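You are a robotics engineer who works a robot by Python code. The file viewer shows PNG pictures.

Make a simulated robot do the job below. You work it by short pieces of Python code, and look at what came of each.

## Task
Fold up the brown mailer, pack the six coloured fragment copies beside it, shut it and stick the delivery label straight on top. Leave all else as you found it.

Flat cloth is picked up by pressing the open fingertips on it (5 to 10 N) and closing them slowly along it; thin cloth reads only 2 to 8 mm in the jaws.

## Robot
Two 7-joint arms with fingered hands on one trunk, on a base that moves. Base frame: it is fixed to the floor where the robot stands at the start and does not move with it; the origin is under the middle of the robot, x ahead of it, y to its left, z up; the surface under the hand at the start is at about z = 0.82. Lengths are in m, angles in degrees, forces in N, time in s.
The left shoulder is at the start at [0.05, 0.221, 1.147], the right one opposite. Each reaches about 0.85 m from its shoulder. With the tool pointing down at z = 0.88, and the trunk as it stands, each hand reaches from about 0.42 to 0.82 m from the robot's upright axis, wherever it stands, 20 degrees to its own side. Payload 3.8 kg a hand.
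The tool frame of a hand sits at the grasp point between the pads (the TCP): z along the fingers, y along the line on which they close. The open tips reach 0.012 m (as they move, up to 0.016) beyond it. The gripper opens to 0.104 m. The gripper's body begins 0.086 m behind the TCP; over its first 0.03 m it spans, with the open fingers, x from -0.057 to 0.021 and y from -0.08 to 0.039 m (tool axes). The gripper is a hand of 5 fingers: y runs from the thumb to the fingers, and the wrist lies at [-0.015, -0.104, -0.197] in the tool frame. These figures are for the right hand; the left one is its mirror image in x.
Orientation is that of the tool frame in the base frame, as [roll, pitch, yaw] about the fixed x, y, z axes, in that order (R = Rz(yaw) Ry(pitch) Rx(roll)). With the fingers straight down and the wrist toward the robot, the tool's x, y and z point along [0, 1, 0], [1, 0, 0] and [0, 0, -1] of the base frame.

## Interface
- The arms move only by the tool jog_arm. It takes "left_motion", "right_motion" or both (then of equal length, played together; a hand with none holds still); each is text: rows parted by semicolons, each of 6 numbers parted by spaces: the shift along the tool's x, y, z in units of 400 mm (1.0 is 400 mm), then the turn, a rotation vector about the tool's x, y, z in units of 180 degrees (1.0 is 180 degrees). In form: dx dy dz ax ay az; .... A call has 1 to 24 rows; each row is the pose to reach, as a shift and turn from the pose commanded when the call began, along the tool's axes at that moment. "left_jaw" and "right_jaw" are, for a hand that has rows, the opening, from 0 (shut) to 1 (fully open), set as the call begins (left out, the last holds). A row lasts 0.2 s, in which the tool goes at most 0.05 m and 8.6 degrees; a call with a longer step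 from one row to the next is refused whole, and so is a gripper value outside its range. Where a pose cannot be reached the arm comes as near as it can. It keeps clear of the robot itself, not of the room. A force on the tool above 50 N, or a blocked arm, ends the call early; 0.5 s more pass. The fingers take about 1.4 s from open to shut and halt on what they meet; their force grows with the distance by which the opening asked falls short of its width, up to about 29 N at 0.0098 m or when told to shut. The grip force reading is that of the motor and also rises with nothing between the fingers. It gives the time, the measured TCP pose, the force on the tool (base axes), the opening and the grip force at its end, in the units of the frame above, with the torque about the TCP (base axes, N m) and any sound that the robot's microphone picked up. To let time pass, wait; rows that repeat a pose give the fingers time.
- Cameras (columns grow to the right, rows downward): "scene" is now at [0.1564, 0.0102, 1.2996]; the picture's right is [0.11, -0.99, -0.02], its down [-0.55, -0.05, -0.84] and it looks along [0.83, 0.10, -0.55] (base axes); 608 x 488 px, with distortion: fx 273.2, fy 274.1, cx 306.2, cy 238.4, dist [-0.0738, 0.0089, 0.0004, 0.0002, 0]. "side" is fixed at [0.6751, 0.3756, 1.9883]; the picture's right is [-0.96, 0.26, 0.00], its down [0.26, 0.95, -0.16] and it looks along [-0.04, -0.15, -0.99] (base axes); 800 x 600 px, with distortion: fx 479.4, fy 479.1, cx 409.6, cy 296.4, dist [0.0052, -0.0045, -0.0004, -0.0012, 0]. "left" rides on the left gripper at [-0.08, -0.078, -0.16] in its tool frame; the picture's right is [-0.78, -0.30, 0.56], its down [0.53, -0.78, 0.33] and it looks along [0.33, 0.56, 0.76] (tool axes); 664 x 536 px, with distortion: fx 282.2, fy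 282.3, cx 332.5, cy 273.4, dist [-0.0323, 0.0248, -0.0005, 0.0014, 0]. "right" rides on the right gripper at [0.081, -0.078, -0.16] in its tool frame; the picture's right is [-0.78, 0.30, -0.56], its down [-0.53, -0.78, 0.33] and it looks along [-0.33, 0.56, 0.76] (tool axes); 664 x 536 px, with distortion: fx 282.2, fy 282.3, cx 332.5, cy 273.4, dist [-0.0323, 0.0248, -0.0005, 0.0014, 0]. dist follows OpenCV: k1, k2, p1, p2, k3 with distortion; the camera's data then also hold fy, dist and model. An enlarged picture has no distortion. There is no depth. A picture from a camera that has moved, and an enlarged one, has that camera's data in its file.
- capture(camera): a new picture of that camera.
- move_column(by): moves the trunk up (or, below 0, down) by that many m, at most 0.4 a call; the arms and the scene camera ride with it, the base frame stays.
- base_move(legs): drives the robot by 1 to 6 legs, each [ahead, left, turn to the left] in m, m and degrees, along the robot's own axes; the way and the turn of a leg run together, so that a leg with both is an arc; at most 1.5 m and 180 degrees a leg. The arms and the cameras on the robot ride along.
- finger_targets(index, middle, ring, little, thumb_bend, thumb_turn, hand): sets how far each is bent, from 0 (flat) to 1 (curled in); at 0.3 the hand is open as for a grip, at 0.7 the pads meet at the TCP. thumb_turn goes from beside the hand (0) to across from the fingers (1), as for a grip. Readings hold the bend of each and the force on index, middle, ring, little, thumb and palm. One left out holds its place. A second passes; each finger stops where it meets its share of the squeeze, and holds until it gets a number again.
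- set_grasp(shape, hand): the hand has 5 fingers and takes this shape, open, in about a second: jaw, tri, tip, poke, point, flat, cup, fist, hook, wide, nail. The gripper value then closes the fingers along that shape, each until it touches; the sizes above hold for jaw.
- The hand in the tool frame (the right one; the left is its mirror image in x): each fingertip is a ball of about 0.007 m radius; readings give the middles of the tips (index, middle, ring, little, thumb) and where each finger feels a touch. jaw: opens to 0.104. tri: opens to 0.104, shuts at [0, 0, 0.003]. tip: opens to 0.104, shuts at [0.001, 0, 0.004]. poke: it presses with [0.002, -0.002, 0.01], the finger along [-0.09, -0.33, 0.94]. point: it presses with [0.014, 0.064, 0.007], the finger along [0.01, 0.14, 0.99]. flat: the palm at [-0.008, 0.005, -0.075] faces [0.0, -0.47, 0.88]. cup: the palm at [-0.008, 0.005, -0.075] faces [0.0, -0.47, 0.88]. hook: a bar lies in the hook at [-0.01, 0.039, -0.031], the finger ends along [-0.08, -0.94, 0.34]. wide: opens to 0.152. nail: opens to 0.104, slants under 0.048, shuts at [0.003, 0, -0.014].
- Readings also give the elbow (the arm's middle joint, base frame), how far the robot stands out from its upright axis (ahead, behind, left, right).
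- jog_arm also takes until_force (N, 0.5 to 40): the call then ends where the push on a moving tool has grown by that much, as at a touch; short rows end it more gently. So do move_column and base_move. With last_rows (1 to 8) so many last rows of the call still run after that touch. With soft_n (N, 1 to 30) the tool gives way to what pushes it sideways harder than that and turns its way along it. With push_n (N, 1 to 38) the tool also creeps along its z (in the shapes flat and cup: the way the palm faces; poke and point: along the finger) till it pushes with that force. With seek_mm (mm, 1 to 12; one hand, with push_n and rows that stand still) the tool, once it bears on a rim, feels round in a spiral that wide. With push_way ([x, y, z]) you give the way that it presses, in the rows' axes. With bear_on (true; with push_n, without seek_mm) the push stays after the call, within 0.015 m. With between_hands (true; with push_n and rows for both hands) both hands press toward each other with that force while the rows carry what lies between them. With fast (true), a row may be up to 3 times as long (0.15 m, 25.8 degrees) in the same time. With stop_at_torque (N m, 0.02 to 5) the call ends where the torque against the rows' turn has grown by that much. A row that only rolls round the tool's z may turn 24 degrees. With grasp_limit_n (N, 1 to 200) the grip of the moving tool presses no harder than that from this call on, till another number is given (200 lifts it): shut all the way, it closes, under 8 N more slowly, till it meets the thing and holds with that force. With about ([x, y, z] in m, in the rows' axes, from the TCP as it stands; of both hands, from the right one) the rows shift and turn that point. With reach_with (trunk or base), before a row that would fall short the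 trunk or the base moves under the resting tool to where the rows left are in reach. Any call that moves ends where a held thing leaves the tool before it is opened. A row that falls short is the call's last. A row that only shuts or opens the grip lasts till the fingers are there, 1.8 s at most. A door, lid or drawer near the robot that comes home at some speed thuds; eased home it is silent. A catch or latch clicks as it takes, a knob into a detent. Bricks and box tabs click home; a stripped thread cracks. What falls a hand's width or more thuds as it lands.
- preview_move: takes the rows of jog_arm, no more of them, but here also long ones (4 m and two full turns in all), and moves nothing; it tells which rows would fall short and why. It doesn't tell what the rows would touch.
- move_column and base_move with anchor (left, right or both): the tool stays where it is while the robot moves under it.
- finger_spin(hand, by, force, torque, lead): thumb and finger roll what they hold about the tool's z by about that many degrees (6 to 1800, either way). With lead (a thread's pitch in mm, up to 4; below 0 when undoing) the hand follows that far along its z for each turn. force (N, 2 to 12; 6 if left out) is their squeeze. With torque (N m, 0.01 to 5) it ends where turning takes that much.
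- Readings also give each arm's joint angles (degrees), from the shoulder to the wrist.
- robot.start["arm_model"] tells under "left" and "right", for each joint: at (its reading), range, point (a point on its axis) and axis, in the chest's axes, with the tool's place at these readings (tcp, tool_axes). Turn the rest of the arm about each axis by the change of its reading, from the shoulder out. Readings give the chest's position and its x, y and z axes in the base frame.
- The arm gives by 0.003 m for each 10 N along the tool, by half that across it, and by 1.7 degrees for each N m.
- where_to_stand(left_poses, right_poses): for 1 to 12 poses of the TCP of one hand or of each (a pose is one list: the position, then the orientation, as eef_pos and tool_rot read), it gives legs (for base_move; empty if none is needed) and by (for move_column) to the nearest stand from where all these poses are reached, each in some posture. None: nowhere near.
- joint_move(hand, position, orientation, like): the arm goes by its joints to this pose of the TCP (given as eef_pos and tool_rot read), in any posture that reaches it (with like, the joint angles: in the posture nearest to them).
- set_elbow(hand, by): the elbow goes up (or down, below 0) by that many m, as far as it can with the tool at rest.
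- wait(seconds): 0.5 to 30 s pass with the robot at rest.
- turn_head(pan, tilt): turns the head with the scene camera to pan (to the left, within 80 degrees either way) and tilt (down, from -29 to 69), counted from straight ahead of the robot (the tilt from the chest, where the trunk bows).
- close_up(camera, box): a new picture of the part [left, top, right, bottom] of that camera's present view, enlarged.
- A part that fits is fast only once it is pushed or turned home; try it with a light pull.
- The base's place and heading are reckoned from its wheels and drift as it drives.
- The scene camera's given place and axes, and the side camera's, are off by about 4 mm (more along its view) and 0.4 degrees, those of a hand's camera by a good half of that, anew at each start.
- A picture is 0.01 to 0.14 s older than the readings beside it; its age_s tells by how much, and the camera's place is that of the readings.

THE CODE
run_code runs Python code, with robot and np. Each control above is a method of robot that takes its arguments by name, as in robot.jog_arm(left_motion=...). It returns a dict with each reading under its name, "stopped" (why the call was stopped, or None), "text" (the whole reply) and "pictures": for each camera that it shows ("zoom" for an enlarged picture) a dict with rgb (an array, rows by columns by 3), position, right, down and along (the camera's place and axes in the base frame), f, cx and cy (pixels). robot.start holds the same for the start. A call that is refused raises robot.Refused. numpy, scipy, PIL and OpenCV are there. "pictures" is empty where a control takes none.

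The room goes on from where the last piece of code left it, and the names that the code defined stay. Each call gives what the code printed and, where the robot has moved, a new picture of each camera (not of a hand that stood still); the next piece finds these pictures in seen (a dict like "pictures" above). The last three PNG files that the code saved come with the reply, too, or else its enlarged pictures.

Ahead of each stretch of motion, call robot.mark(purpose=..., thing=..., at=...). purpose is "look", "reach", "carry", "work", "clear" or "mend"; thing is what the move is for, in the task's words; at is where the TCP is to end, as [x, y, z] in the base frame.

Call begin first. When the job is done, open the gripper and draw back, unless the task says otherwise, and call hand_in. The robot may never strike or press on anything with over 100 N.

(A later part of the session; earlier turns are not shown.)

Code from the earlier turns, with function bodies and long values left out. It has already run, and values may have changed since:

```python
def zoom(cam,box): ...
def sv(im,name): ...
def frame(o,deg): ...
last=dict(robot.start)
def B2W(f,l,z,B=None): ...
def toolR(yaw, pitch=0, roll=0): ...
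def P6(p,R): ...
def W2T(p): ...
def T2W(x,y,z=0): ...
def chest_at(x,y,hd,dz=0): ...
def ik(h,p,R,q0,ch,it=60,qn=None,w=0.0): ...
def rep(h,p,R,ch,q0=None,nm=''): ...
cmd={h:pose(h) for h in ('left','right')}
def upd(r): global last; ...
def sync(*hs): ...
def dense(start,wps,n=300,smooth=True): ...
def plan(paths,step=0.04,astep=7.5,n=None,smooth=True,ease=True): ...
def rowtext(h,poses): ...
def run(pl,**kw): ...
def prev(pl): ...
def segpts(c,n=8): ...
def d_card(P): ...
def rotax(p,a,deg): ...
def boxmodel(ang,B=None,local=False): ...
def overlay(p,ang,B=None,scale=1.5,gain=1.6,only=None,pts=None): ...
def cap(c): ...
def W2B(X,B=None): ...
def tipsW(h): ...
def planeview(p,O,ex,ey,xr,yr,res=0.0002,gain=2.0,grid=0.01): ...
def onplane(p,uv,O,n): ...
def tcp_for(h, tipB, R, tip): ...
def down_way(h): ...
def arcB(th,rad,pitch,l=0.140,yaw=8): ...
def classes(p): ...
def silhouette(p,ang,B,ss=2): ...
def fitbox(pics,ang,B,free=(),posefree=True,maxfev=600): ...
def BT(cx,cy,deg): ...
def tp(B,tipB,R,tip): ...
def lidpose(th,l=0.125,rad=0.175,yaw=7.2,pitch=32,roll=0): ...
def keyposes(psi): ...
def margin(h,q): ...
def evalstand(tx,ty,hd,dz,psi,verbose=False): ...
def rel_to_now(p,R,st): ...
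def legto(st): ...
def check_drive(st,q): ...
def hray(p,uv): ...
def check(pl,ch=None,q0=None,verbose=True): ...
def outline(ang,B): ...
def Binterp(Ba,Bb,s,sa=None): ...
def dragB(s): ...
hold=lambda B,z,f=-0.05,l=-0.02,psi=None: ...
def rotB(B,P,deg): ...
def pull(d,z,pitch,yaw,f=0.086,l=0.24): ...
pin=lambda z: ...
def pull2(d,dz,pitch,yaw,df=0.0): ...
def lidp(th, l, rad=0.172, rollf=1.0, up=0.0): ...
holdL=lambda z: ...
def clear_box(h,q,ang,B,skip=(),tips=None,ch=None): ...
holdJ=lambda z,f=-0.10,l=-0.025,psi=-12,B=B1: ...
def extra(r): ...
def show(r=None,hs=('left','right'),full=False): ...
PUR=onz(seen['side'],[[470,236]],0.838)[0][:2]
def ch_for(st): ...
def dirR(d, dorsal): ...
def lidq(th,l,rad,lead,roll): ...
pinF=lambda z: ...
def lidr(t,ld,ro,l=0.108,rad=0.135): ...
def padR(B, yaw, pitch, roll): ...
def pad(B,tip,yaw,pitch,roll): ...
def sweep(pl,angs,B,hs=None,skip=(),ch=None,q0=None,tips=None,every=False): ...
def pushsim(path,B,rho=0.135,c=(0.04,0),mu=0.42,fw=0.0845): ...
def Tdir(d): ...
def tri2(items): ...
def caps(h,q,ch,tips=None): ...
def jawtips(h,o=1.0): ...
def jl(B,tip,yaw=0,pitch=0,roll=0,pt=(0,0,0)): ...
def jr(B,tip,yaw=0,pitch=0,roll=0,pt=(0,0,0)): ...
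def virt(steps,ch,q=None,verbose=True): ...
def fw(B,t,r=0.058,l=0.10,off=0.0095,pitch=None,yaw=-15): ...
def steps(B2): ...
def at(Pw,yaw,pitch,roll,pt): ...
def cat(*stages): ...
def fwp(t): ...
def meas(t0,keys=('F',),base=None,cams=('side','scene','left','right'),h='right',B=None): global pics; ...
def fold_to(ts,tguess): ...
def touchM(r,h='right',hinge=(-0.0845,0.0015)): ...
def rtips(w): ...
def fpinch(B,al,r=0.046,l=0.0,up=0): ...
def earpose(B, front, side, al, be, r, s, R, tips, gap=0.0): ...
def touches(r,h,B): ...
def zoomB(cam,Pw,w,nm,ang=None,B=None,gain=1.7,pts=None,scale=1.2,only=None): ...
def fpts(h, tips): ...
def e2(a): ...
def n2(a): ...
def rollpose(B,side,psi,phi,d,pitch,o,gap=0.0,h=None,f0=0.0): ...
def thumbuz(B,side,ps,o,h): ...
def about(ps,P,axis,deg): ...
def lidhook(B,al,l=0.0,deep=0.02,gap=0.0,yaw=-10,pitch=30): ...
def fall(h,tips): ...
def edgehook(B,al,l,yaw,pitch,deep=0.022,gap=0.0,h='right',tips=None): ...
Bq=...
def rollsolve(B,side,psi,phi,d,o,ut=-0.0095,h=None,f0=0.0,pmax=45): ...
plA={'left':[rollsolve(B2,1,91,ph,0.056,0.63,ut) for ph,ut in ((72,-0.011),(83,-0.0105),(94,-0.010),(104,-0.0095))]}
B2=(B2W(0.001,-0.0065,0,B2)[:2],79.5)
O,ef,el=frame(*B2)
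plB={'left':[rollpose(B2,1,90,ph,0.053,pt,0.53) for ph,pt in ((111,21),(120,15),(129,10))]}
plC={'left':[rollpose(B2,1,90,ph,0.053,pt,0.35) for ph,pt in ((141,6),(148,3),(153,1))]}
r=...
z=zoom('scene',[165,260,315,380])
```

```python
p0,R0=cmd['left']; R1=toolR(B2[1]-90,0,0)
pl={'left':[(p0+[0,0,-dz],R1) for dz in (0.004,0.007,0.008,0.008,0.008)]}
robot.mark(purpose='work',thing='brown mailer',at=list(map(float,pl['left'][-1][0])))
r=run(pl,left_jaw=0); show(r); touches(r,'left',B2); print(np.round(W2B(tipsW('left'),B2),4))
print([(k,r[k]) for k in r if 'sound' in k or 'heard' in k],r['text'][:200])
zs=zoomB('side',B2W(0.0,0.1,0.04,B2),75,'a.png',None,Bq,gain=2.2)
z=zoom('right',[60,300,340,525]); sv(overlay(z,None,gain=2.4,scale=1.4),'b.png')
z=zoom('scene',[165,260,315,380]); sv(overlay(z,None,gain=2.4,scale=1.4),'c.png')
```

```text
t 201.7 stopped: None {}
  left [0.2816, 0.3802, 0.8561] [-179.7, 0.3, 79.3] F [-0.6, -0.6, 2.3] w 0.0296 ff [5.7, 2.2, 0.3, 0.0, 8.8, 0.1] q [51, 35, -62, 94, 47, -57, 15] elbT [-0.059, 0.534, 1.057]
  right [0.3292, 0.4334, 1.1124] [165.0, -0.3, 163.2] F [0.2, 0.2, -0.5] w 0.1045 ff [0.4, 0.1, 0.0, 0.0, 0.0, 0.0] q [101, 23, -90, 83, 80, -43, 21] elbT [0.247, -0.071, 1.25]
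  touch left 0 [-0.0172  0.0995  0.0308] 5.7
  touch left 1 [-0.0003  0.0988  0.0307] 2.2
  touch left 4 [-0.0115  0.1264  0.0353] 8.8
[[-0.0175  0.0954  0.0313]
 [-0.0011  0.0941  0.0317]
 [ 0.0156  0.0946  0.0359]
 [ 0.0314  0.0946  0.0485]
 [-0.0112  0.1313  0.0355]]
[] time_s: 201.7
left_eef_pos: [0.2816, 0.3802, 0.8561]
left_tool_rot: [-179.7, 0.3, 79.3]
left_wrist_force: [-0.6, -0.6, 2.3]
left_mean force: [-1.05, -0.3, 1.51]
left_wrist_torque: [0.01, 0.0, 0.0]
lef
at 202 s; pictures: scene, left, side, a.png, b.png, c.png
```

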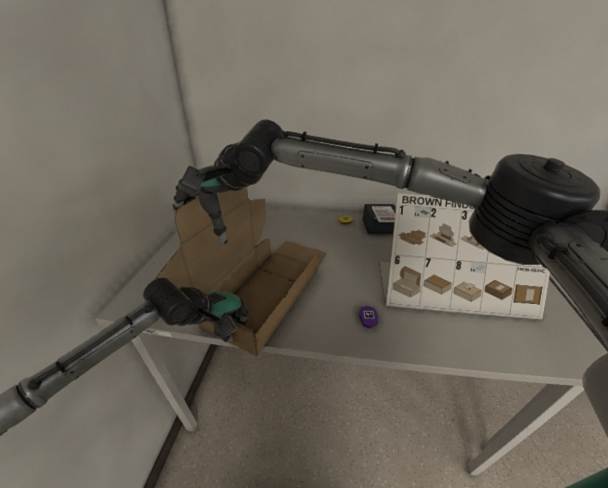

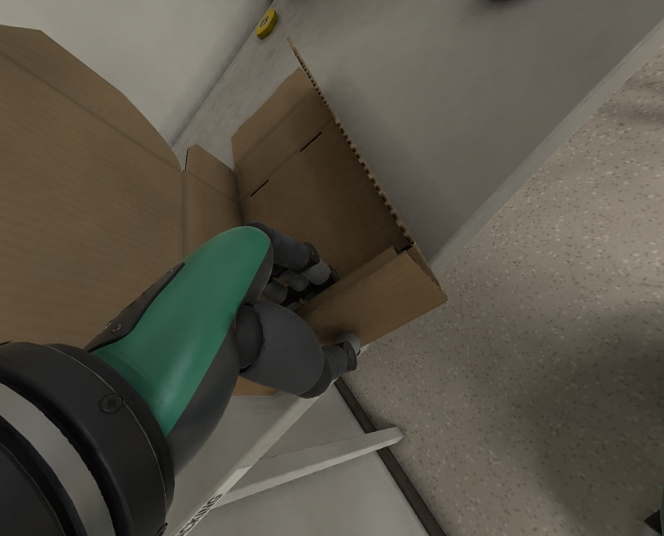

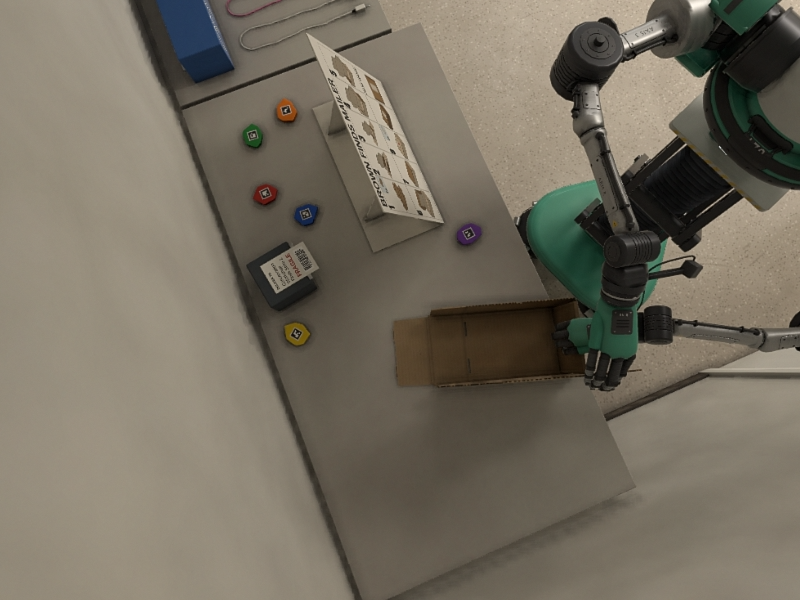

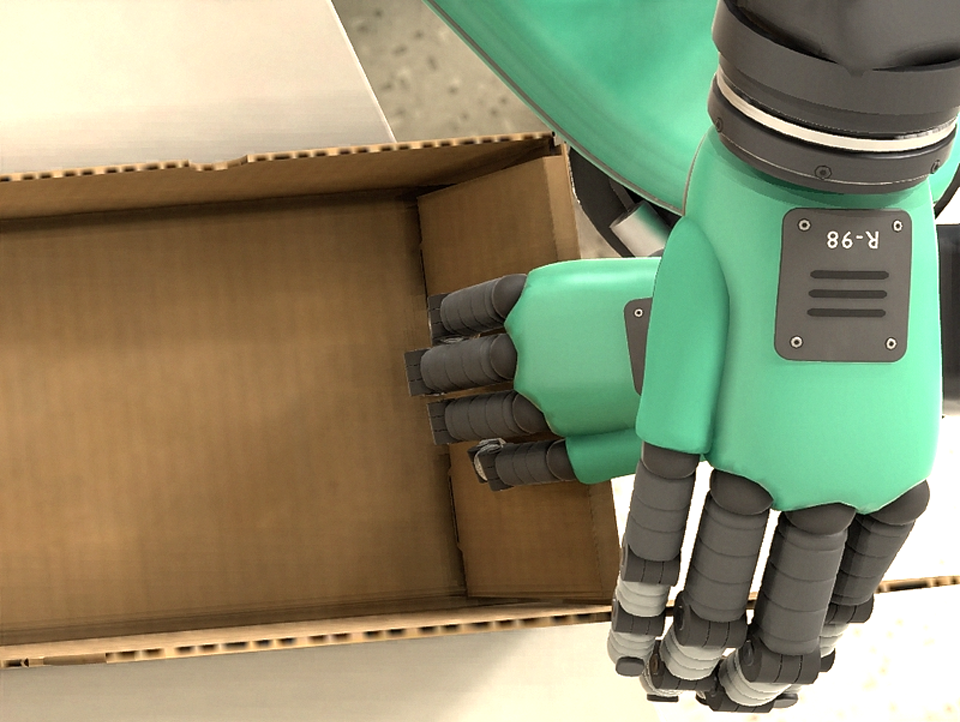

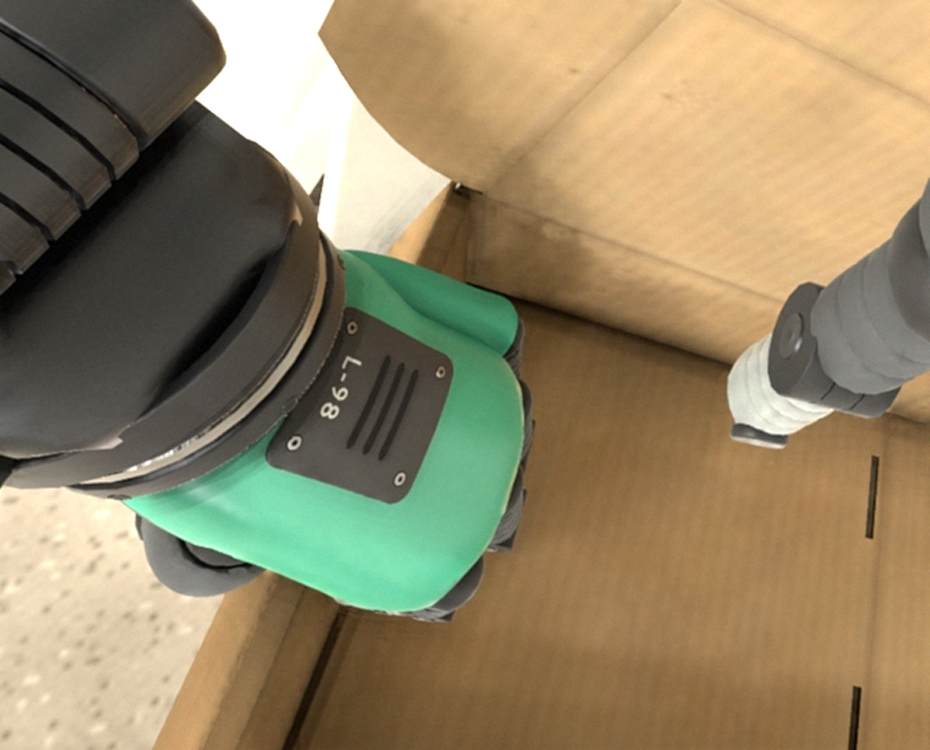

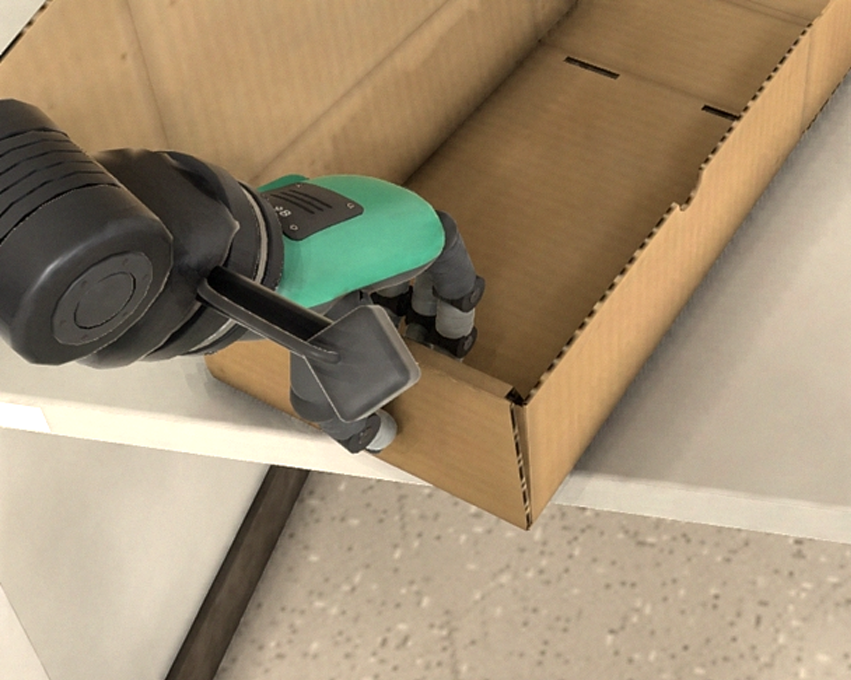

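```python
print(r['text'][:900])
r=upd(robot.wait(seconds=1.0)); show(r,('left',)); touches(r,'left',B2); print(r['left_grasp_force'],r['left_bend'],[(k,r[k]) for k in r if 'sound' in k or 'heard' in k])
z=zoom('left',[370,215,470,295]); sv(overlay(z,None,gain=2.6,scale=1.3),'a.png')
z=zoom('scene',[238,315,278,347]); sv(overlay(z,None,gain=2.4,scale=1.3),'b.png')
z=zoom('right',[150,335,260,425]); sv(overlay(z,None,gain=2.6,scale=1.3),'c.png')
```

```text
time_s: 201.7
left_eef_pos: [0.2816, 0.3802, 0.8561]
left_tool_rot: [-179.7, 0.3, 79.3]
left_wrist_force: [-0.6, -0.6, 2.3]
left_mean force: [-1.05, -0.3, 1.51]
left_wrist_torque: [0.01, 0.0, 0.0]
left_width: 0.0296
left_grasp_force: 16.6
left_shape: jaw
left_bend: [0.58, 0.57, 0.57, 0.59, 0.62, 1.0]
left_finger forces: [5.7, 2.2, 0.3, 0.0, 8.8, 0.1]
left_fingertips: [[-0.0058, 0.0231, 0.0047], [0.0106, 0.0244, 0.0042], [0.0273, 0.0238, -0.0001], [0.0431, 0.0237, -0.0128], [0.0004, -0.0128, 0.0007]]
left_touch: [[-0.0055, 0.019, 0.0052], [0.0114, 0.0197, 0.0052], -, -, [0.0001, -0.0079, 0.0008]]
left_joint angles: [50.6, 34.6, -61.7, 94.4, 47.1, -56.7, 14.8]
left_elbow: [-0.1251, 0.5223, 1.0566]
right_eef_pos: [0.3292, 0.4334, 1.1124]
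right_tool_rot: [165.0, -0.3, 163.2]
right_wrist_force: [0.2, 0.2, -0.5]
right_mean force: [0.36, 0.21, -0.02]
right_wrist_torque: [-0.01, 0.01, -0.02]
rig
t 202.7 stopped: None {}
  left [0.2816, 0.3804, 0.8565] [-179.8, 0.3, 79.3] F [-0.5, -0.8, 1.4] w 0.0249 ff [9.8, 5.0, 1.4, 0.1, 17.9, 0.0] q [51, 35, -62, 94, 47, -57, 15] elbT [-0.059, 0.534, 1.057]
  touch left 0 [-0.0174  0.1016  0.0323] 9.8
  touch left 1 [-0.0004  0.1018  0.032 ] 5.0
  touch left 2 [0.0162 0.1019 0.0345] 1.4
  touch left 4 [-0.0115  0.1252  0.0359] 17.9
24.9 [0.59, 0.59, 0.59, 0.62, 0.63, 1.0] []
at 203 s; pictures: scene, left, side, a.png, b.png, c.png
```

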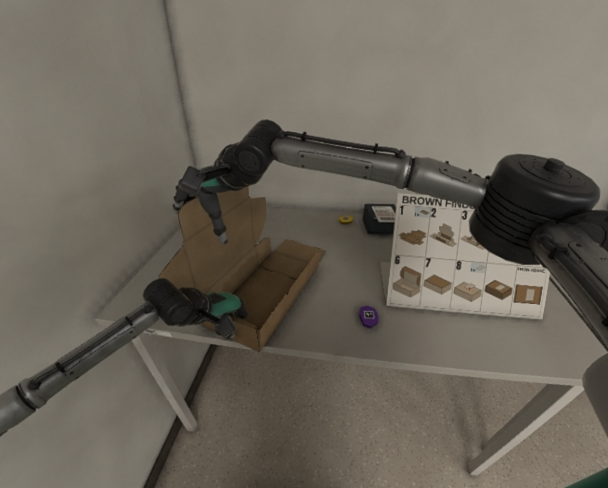

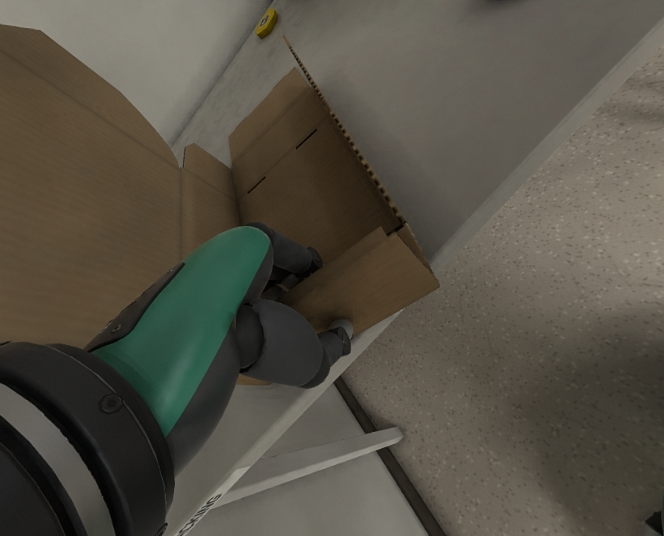

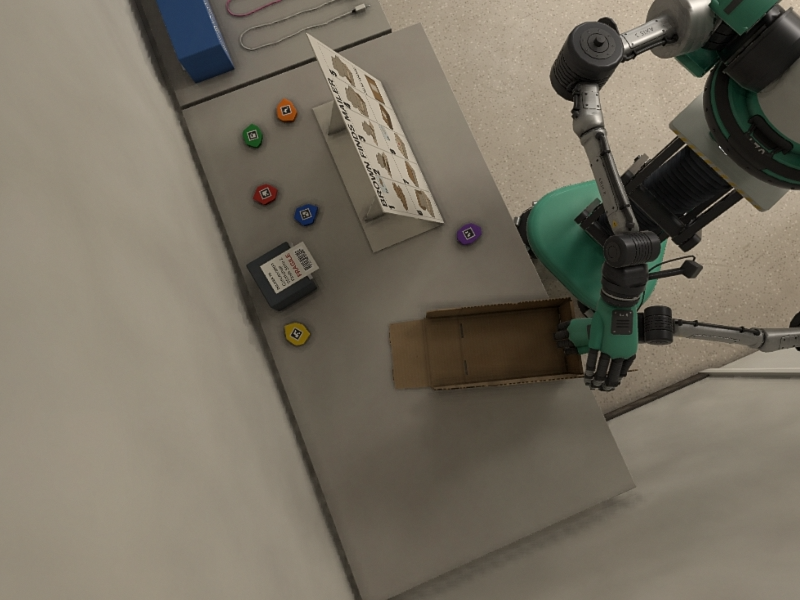

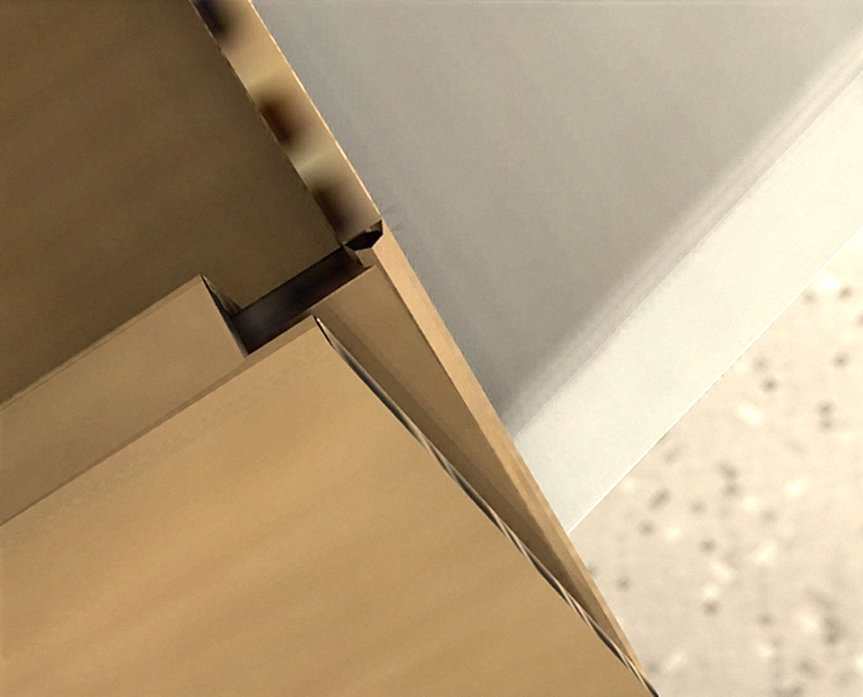

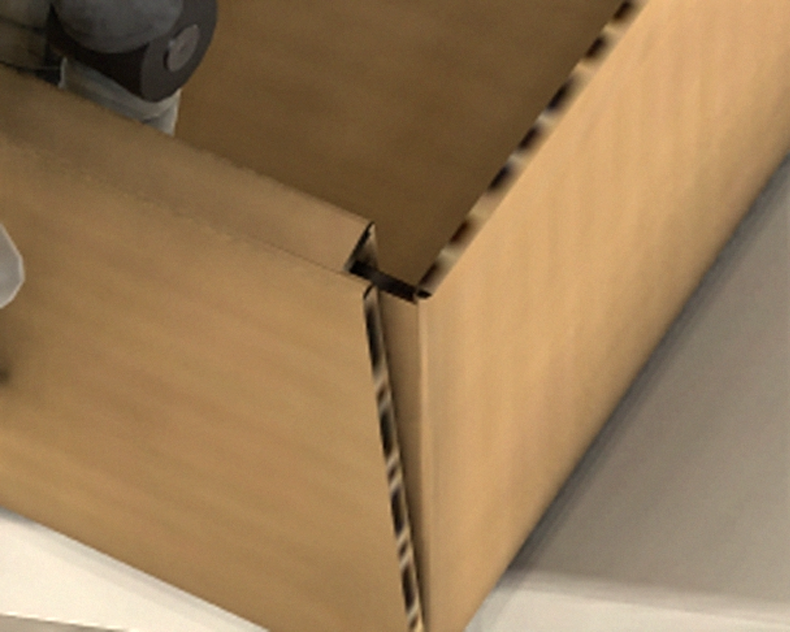

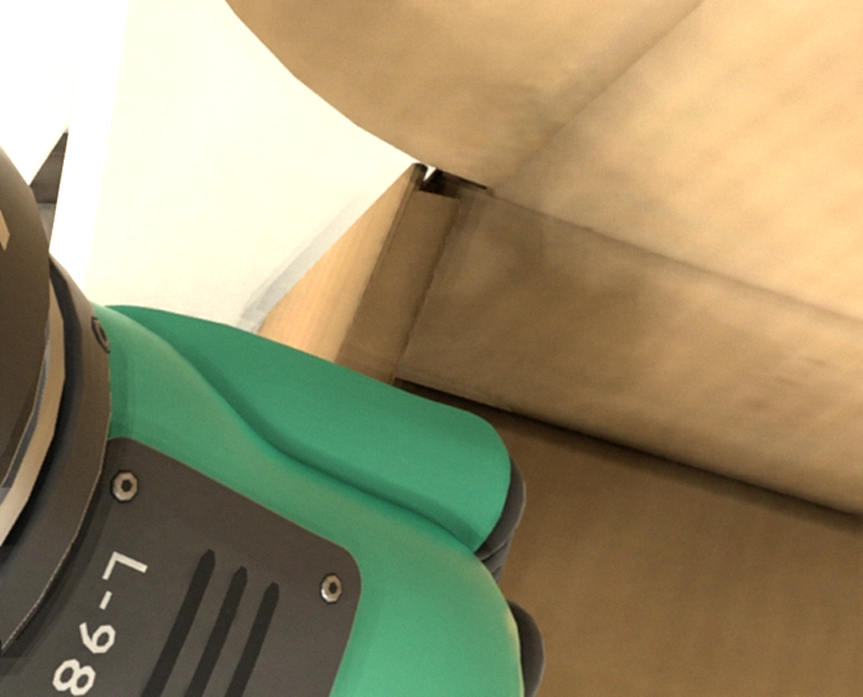

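```python
r=upd(robot.wait(seconds=1.0)); show(r); touches(r,'left',B2); print(r['left_grasp_force'],r['left_bend'],last['left_fingertips']); print([l for l in r['text'].split('\n') if not l.startswith(('left_','right_'))])
z=zoom('left',[350,200,470,296]); sv(overlay(z,None,gain=2.6,scale=1.3),'a.png')
zs=zoomB('side',B2W(0.0,0.1,0.04,B2),60,'b.png',None,Bq,gain=2.4)
z=zoom('right',[150,335,390,525]); sv(overlay(z,None,gain=2.6,scale=1.3),'c.png')
```

```text
t 204.4 stopped: None {}
  left [0.2819, 0.3805, 0.8556] [-179.8, 0.3, 79.3] F [1.4, 0.2, 1.0] w 0.0126 ff [14.2, 6.0, 1.7, 0.8, 22.1, 0.0] q [50, 35, -62, 94, 47, -56, 15] elbT [-0.059, 0.534, 1.057]
  right [0.3292, 0.4336, 1.1122] [165.0, -0.3, 163.3] F [-0.3, 1.1, 1.0] w 0.1045 ff [0.2, 0.0, 0.0, 0.1, 0.0, 0.0] q [101, 23, -90, 83, 80, -43, 21] elbT [0.247, -0.071, 1.25]
  touch left 0 [-0.0192  0.1082  0.0329] 14.2
  touch left 1 [0.0005 0.1084 0.0324] 6.0
  touch left 2 [0.0158 0.1083 0.0371] 1.7
  touch left 3 [0.0306 0.1078 0.0475] 0.8
  touch left 4 [-0.0124  0.1183  0.0362] 22.1
29.1 [0.65, 0.65, 0.64, 0.66, 0.68, 1.0] [[-0.007, 0.0132, 0.0029], [0.0115, 0.0155, 0.0036], [0.0273, 0.0151, -0.0007], [0.0418, 0.0149, -0.0119], [-0.0013, -0.0042, 0.0]]
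['time_s: 204.4', 'trunk travel left (down, up): [-0.294, 0.162]', 'robot x, y, heading: [-0.161, 0.0923, 27.1]', 'stands out: [0.668, 0.33, 0.444, 0.375]', 'chest position: [-0.1692, 0.0891, 1.2242]', 'chest axes: [[0.888, 0.4544, -0.07], [-0.4555, 0.8902, -0.0001], [0.0622, 0.0319, 0.9976]]', 'head pan, tilt: [-12.0, 30.1]']
at 204 s; pictures: scene, left, side, a.png, b.png, c.png
```

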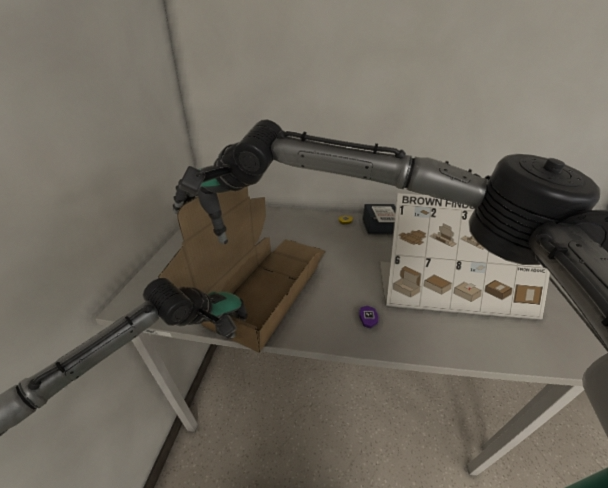

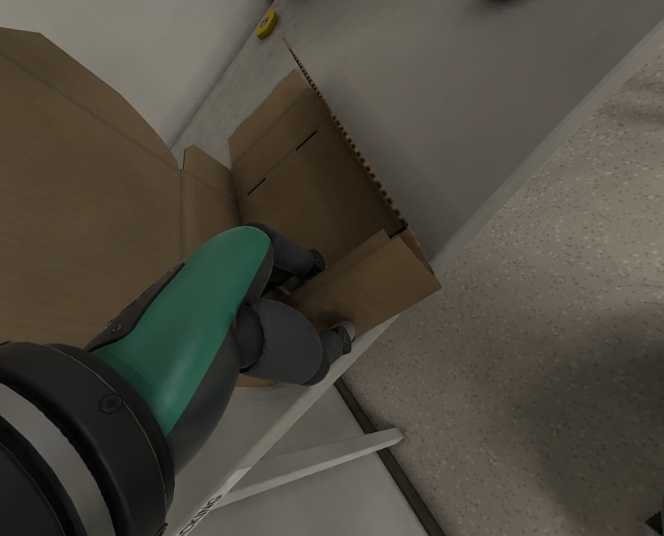

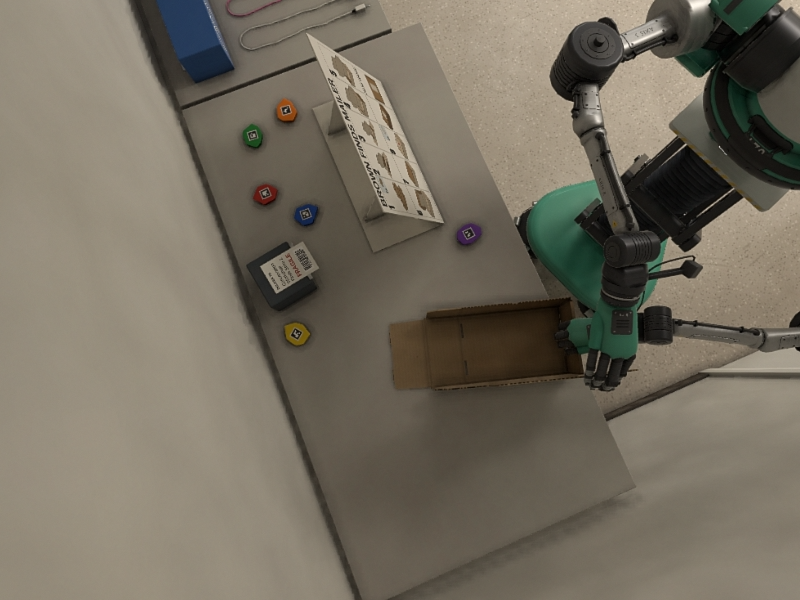

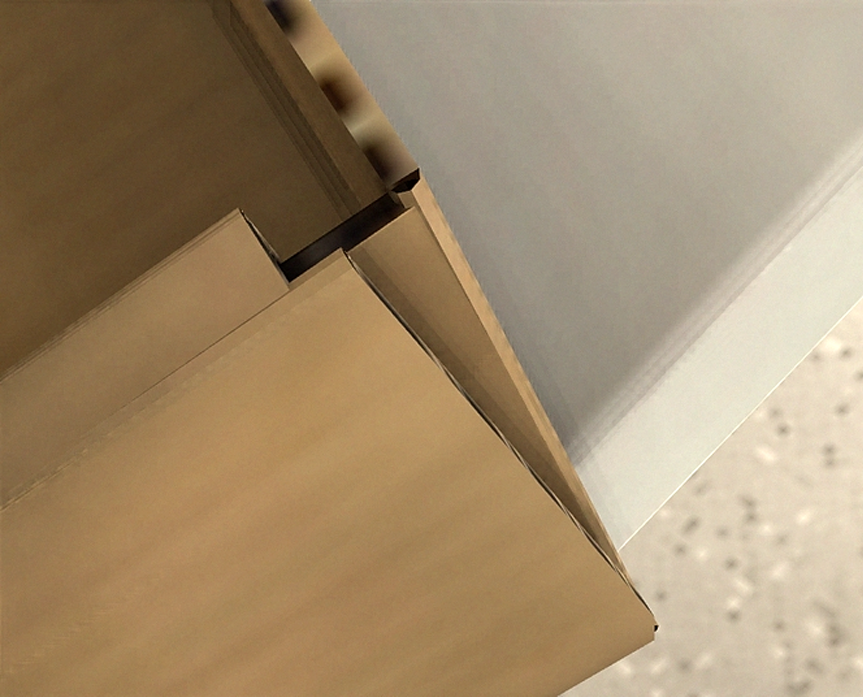

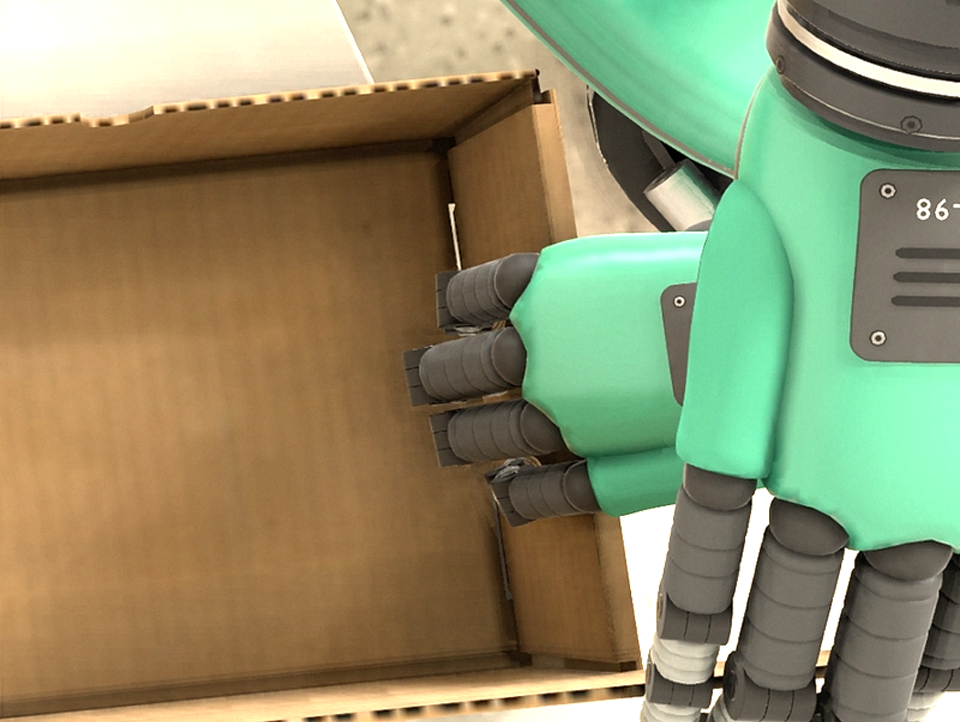

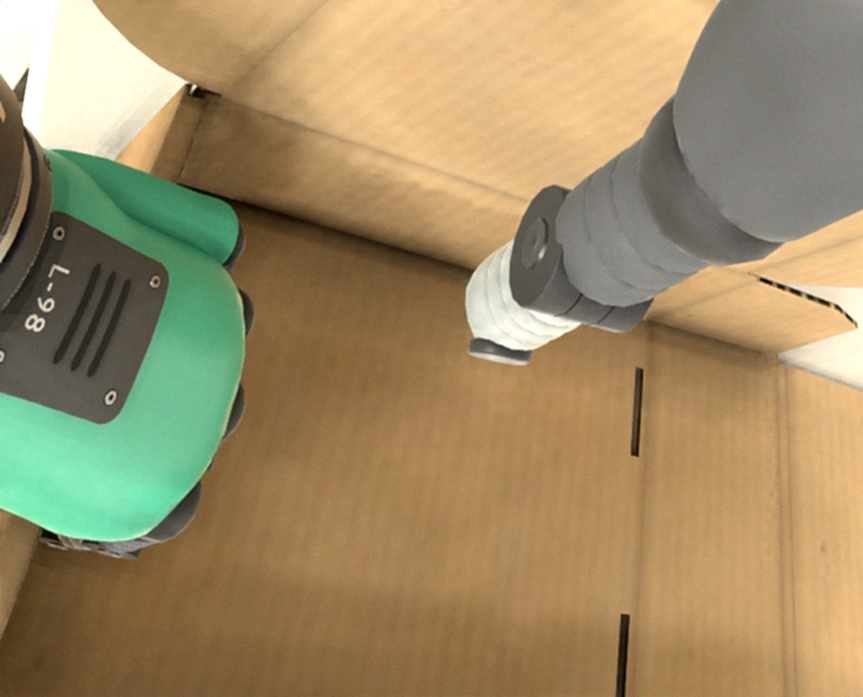

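```python
def sounds(r): return [l for l in r['text'].split('\n') if not l.startswith(('left_','right_','time_s','trunk','robot x','stands','chest','head'))]
p0,R0=cmd['left']
robot.mark(purpose='work',thing='brown mailer',at=list(map(float,p0-0.022*el)))
r=run({'left':[(p0-d_*el,R0) for d_ in (0.008,0.017,0.022)]}); show(r,('left',)); print(sounds(r))
if not r['stopped']:
    r=run({'left':[cmd['left']]*6},push_n=15); show(r); print(sounds(r)); touches(r,'left',B2)
z=zoom('left',[350,200,470,296]); sv(overlay(z,None,gain=2.6,scale=1.3),'a.png')
zs=zoomB('side',B2W(0.0,0.08,0.04,B2),60,'b.png',None,Bq,gain=2.4)
```

```text
t 206.1 stopped: None {}
  left [0.3035, 0.3758, 0.8557] [-179.7, 0.3, 79.3] F [0.6, -0.2, 0.8] w 0.012 ff [13.7, 6.2, 1.4, 1.0, 22.2, 0.0] q [52, 31, -62, 89, 47, -56, 13] elbT [-0.045, 0.52, 1.056]
["left joints allow a turn about the tool's z of: [90.0, -140.0]"]
t 207.5 stopped: None {}
  left [0.3047, 0.3758, 0.8546] [179.6, 0.2, 79.4] F [-0.3, 1.4, 14.1] w 0.0121 ff [14.3, 6.6, 1.8, 1.0, 25.5, 0.1] q [52, 31, -62, 89, 47, -56, 13] elbT [-0.045, 0.52, 1.053]
  right [0.328, 0.4326, 1.1126] [165.0, -0.2, 163.2] F [-0.7, -0.4, 0.6] w 0.1045 ff [0.0, 0.0, 0.0, 0.2, 0.0, 0.1] q [100, 23, -90, 83, 80, -43, 21] elbT [0.247, -0.071, 1.25]
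["left joints allow a turn about the tool's z of: [80.0, -140.0]"]
  touch left 0 [-0.0198  0.0844  0.0317] 14.3
  touch left 1 [-0.0019  0.0857  0.0324] 6.6
  touch left 2 [0.0144 0.086  0.0351] 1.8
  touch left 3 [0.0294 0.0871 0.0468] 1.0
  touch left 4 [-0.0133  0.0945  0.0333] 25.5
at 208 s; pictures: scene, left, side, a.png, b.png
```

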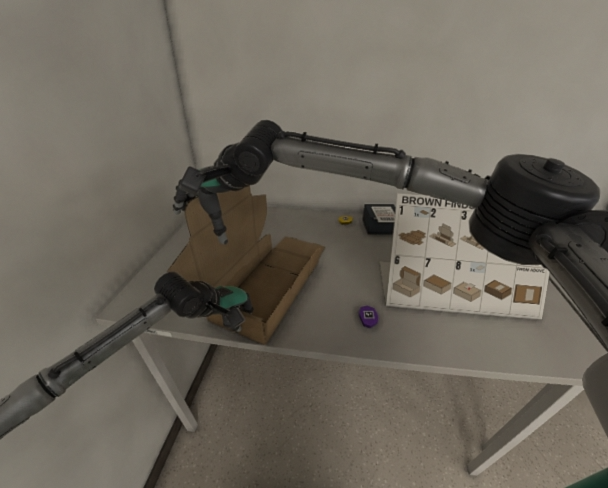

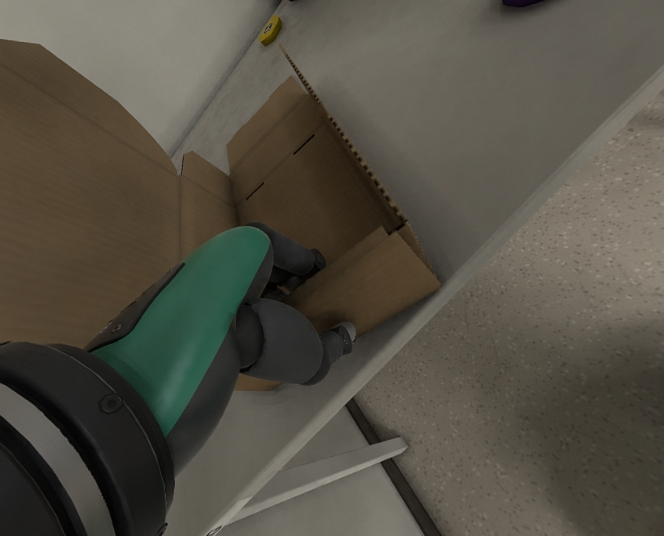

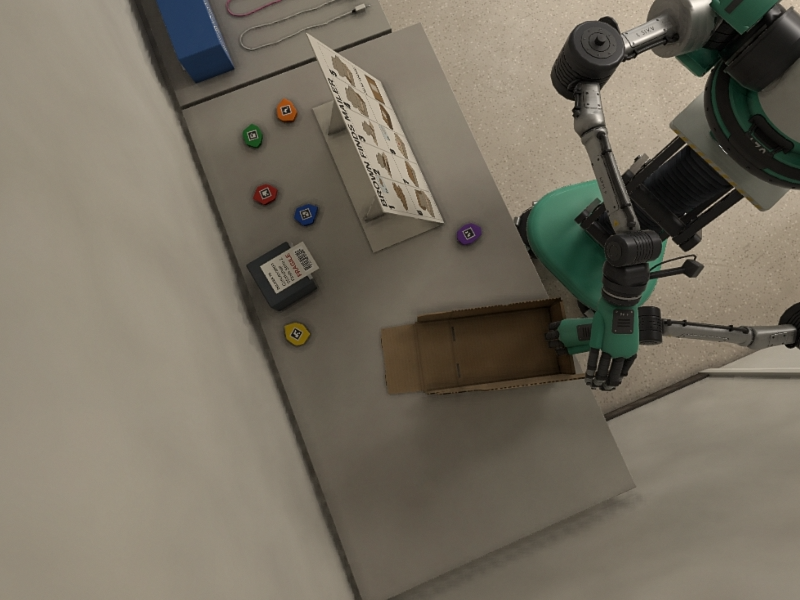

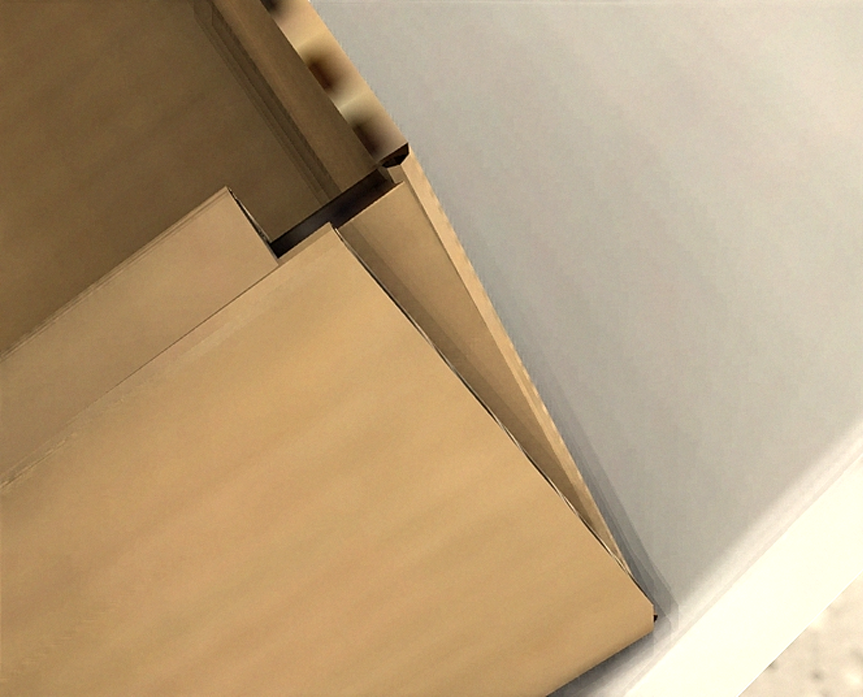

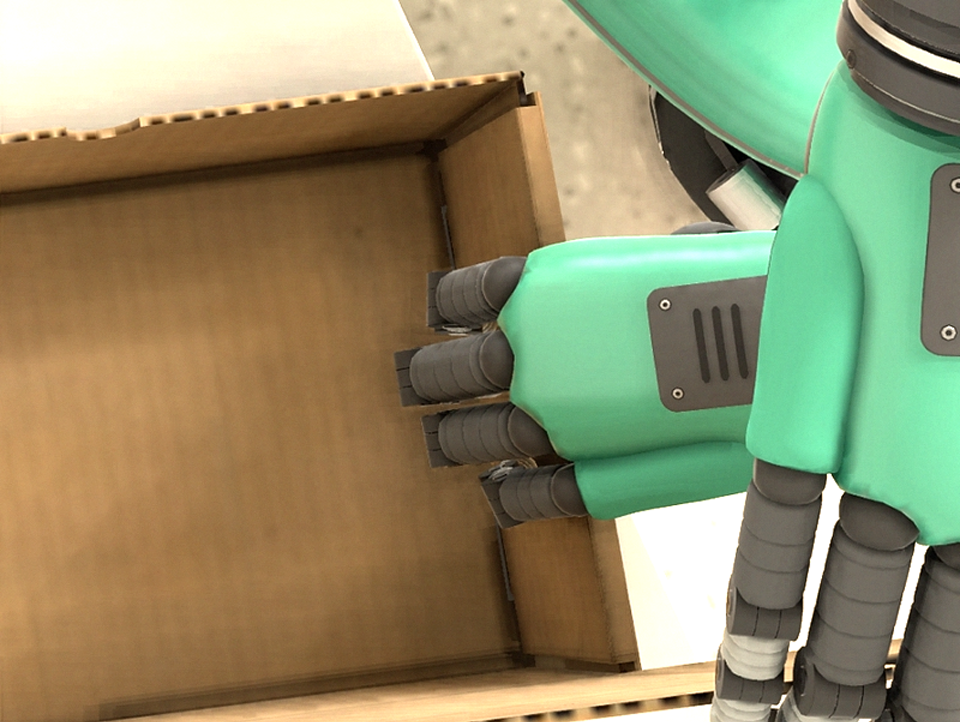

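```python
A3=dict(Bk=88,F=86,eFL=90,eBL=90,oL=90,iL=180,lid=3)
pics={c:cap(c) for c in ['scene','side','left','right']}
Bg=(B2W(0,-0.0355,0,B2)[:2],80.3)
for sel in (['left'],['side'],['right'],['left','side']): print(sel,fitbox([pics[c] for c in sel],A3,Bg,free=('Bk',),posefree=True))
a_,Bq=fitbox([pics[c] for c in ('left','side')],A3,Bg,free=('Bk','F'),posefree=True); print(a_,Bq,W2T(np.r_[Bq[0],0]))
sv(overlay(pics['left'],a_,Bq),'a.png'); zoomB('side',B2W(0,-0.05,0.04,Bq),130,'b.png',a_,Bq)
print(np.round(W2B(tipsW('left'),Bq),4), W2T(np.r_[PUR,0]))
```

```text
['left'] ({'Bk': 88.0, 'F': 86.0, 'eFL': 90.0, 'eBL': 90.0, 'oL': 90.0, 'iL': 180.0, 'lid': 3.0}, (array([0.4324, 0.3689]), 80.97))
['side'] ({'Bk': 87.6, 'F': 86.0, 'eFL': 90.0, 'eBL': 90.0, 'oL': 90.0, 'iL': 180.0, 'lid': 3.0}, (array([0.4362, 0.3727]), 82.24))
['right'] ({'Bk': 88.4, 'F': 86.0, 'eFL': 90.0, 'eBL': 90.0, 'oL': 90.0, 'iL': 180.0, 'lid': 3.0}, (array([0.4342, 0.373 ]), 81.33))
['left', 'side'] ({'Bk': 87.5, 'F': 86.0, 'eFL': 90.0, 'eBL': 90.0, 'oL': 90.0, 'iL': 180.0, 'lid': 3.0}, (array([0.433 , 0.3692]), 81.13))
{'Bk': 86.5, 'F': 90.1, 'eFL': 90.0, 'eBL': 90.0, 'oL': 90.0, 'iL': 180.0, 'lid': 3.0} (array([0.4323, 0.3667]), 80.77) [0.47485088 0.3096269  0.        ]
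[[-0.0188  0.1144  0.0318]
 [-0.0006  0.1131  0.0318]
 [ 0.0149  0.1132  0.0356]
 [ 0.0301  0.1135  0.0477]
 [-0.0123  0.1315  0.0337]] [0.45038674 0.03711678 0.        ]
at 208 s; pictures: a.png, b.png
```

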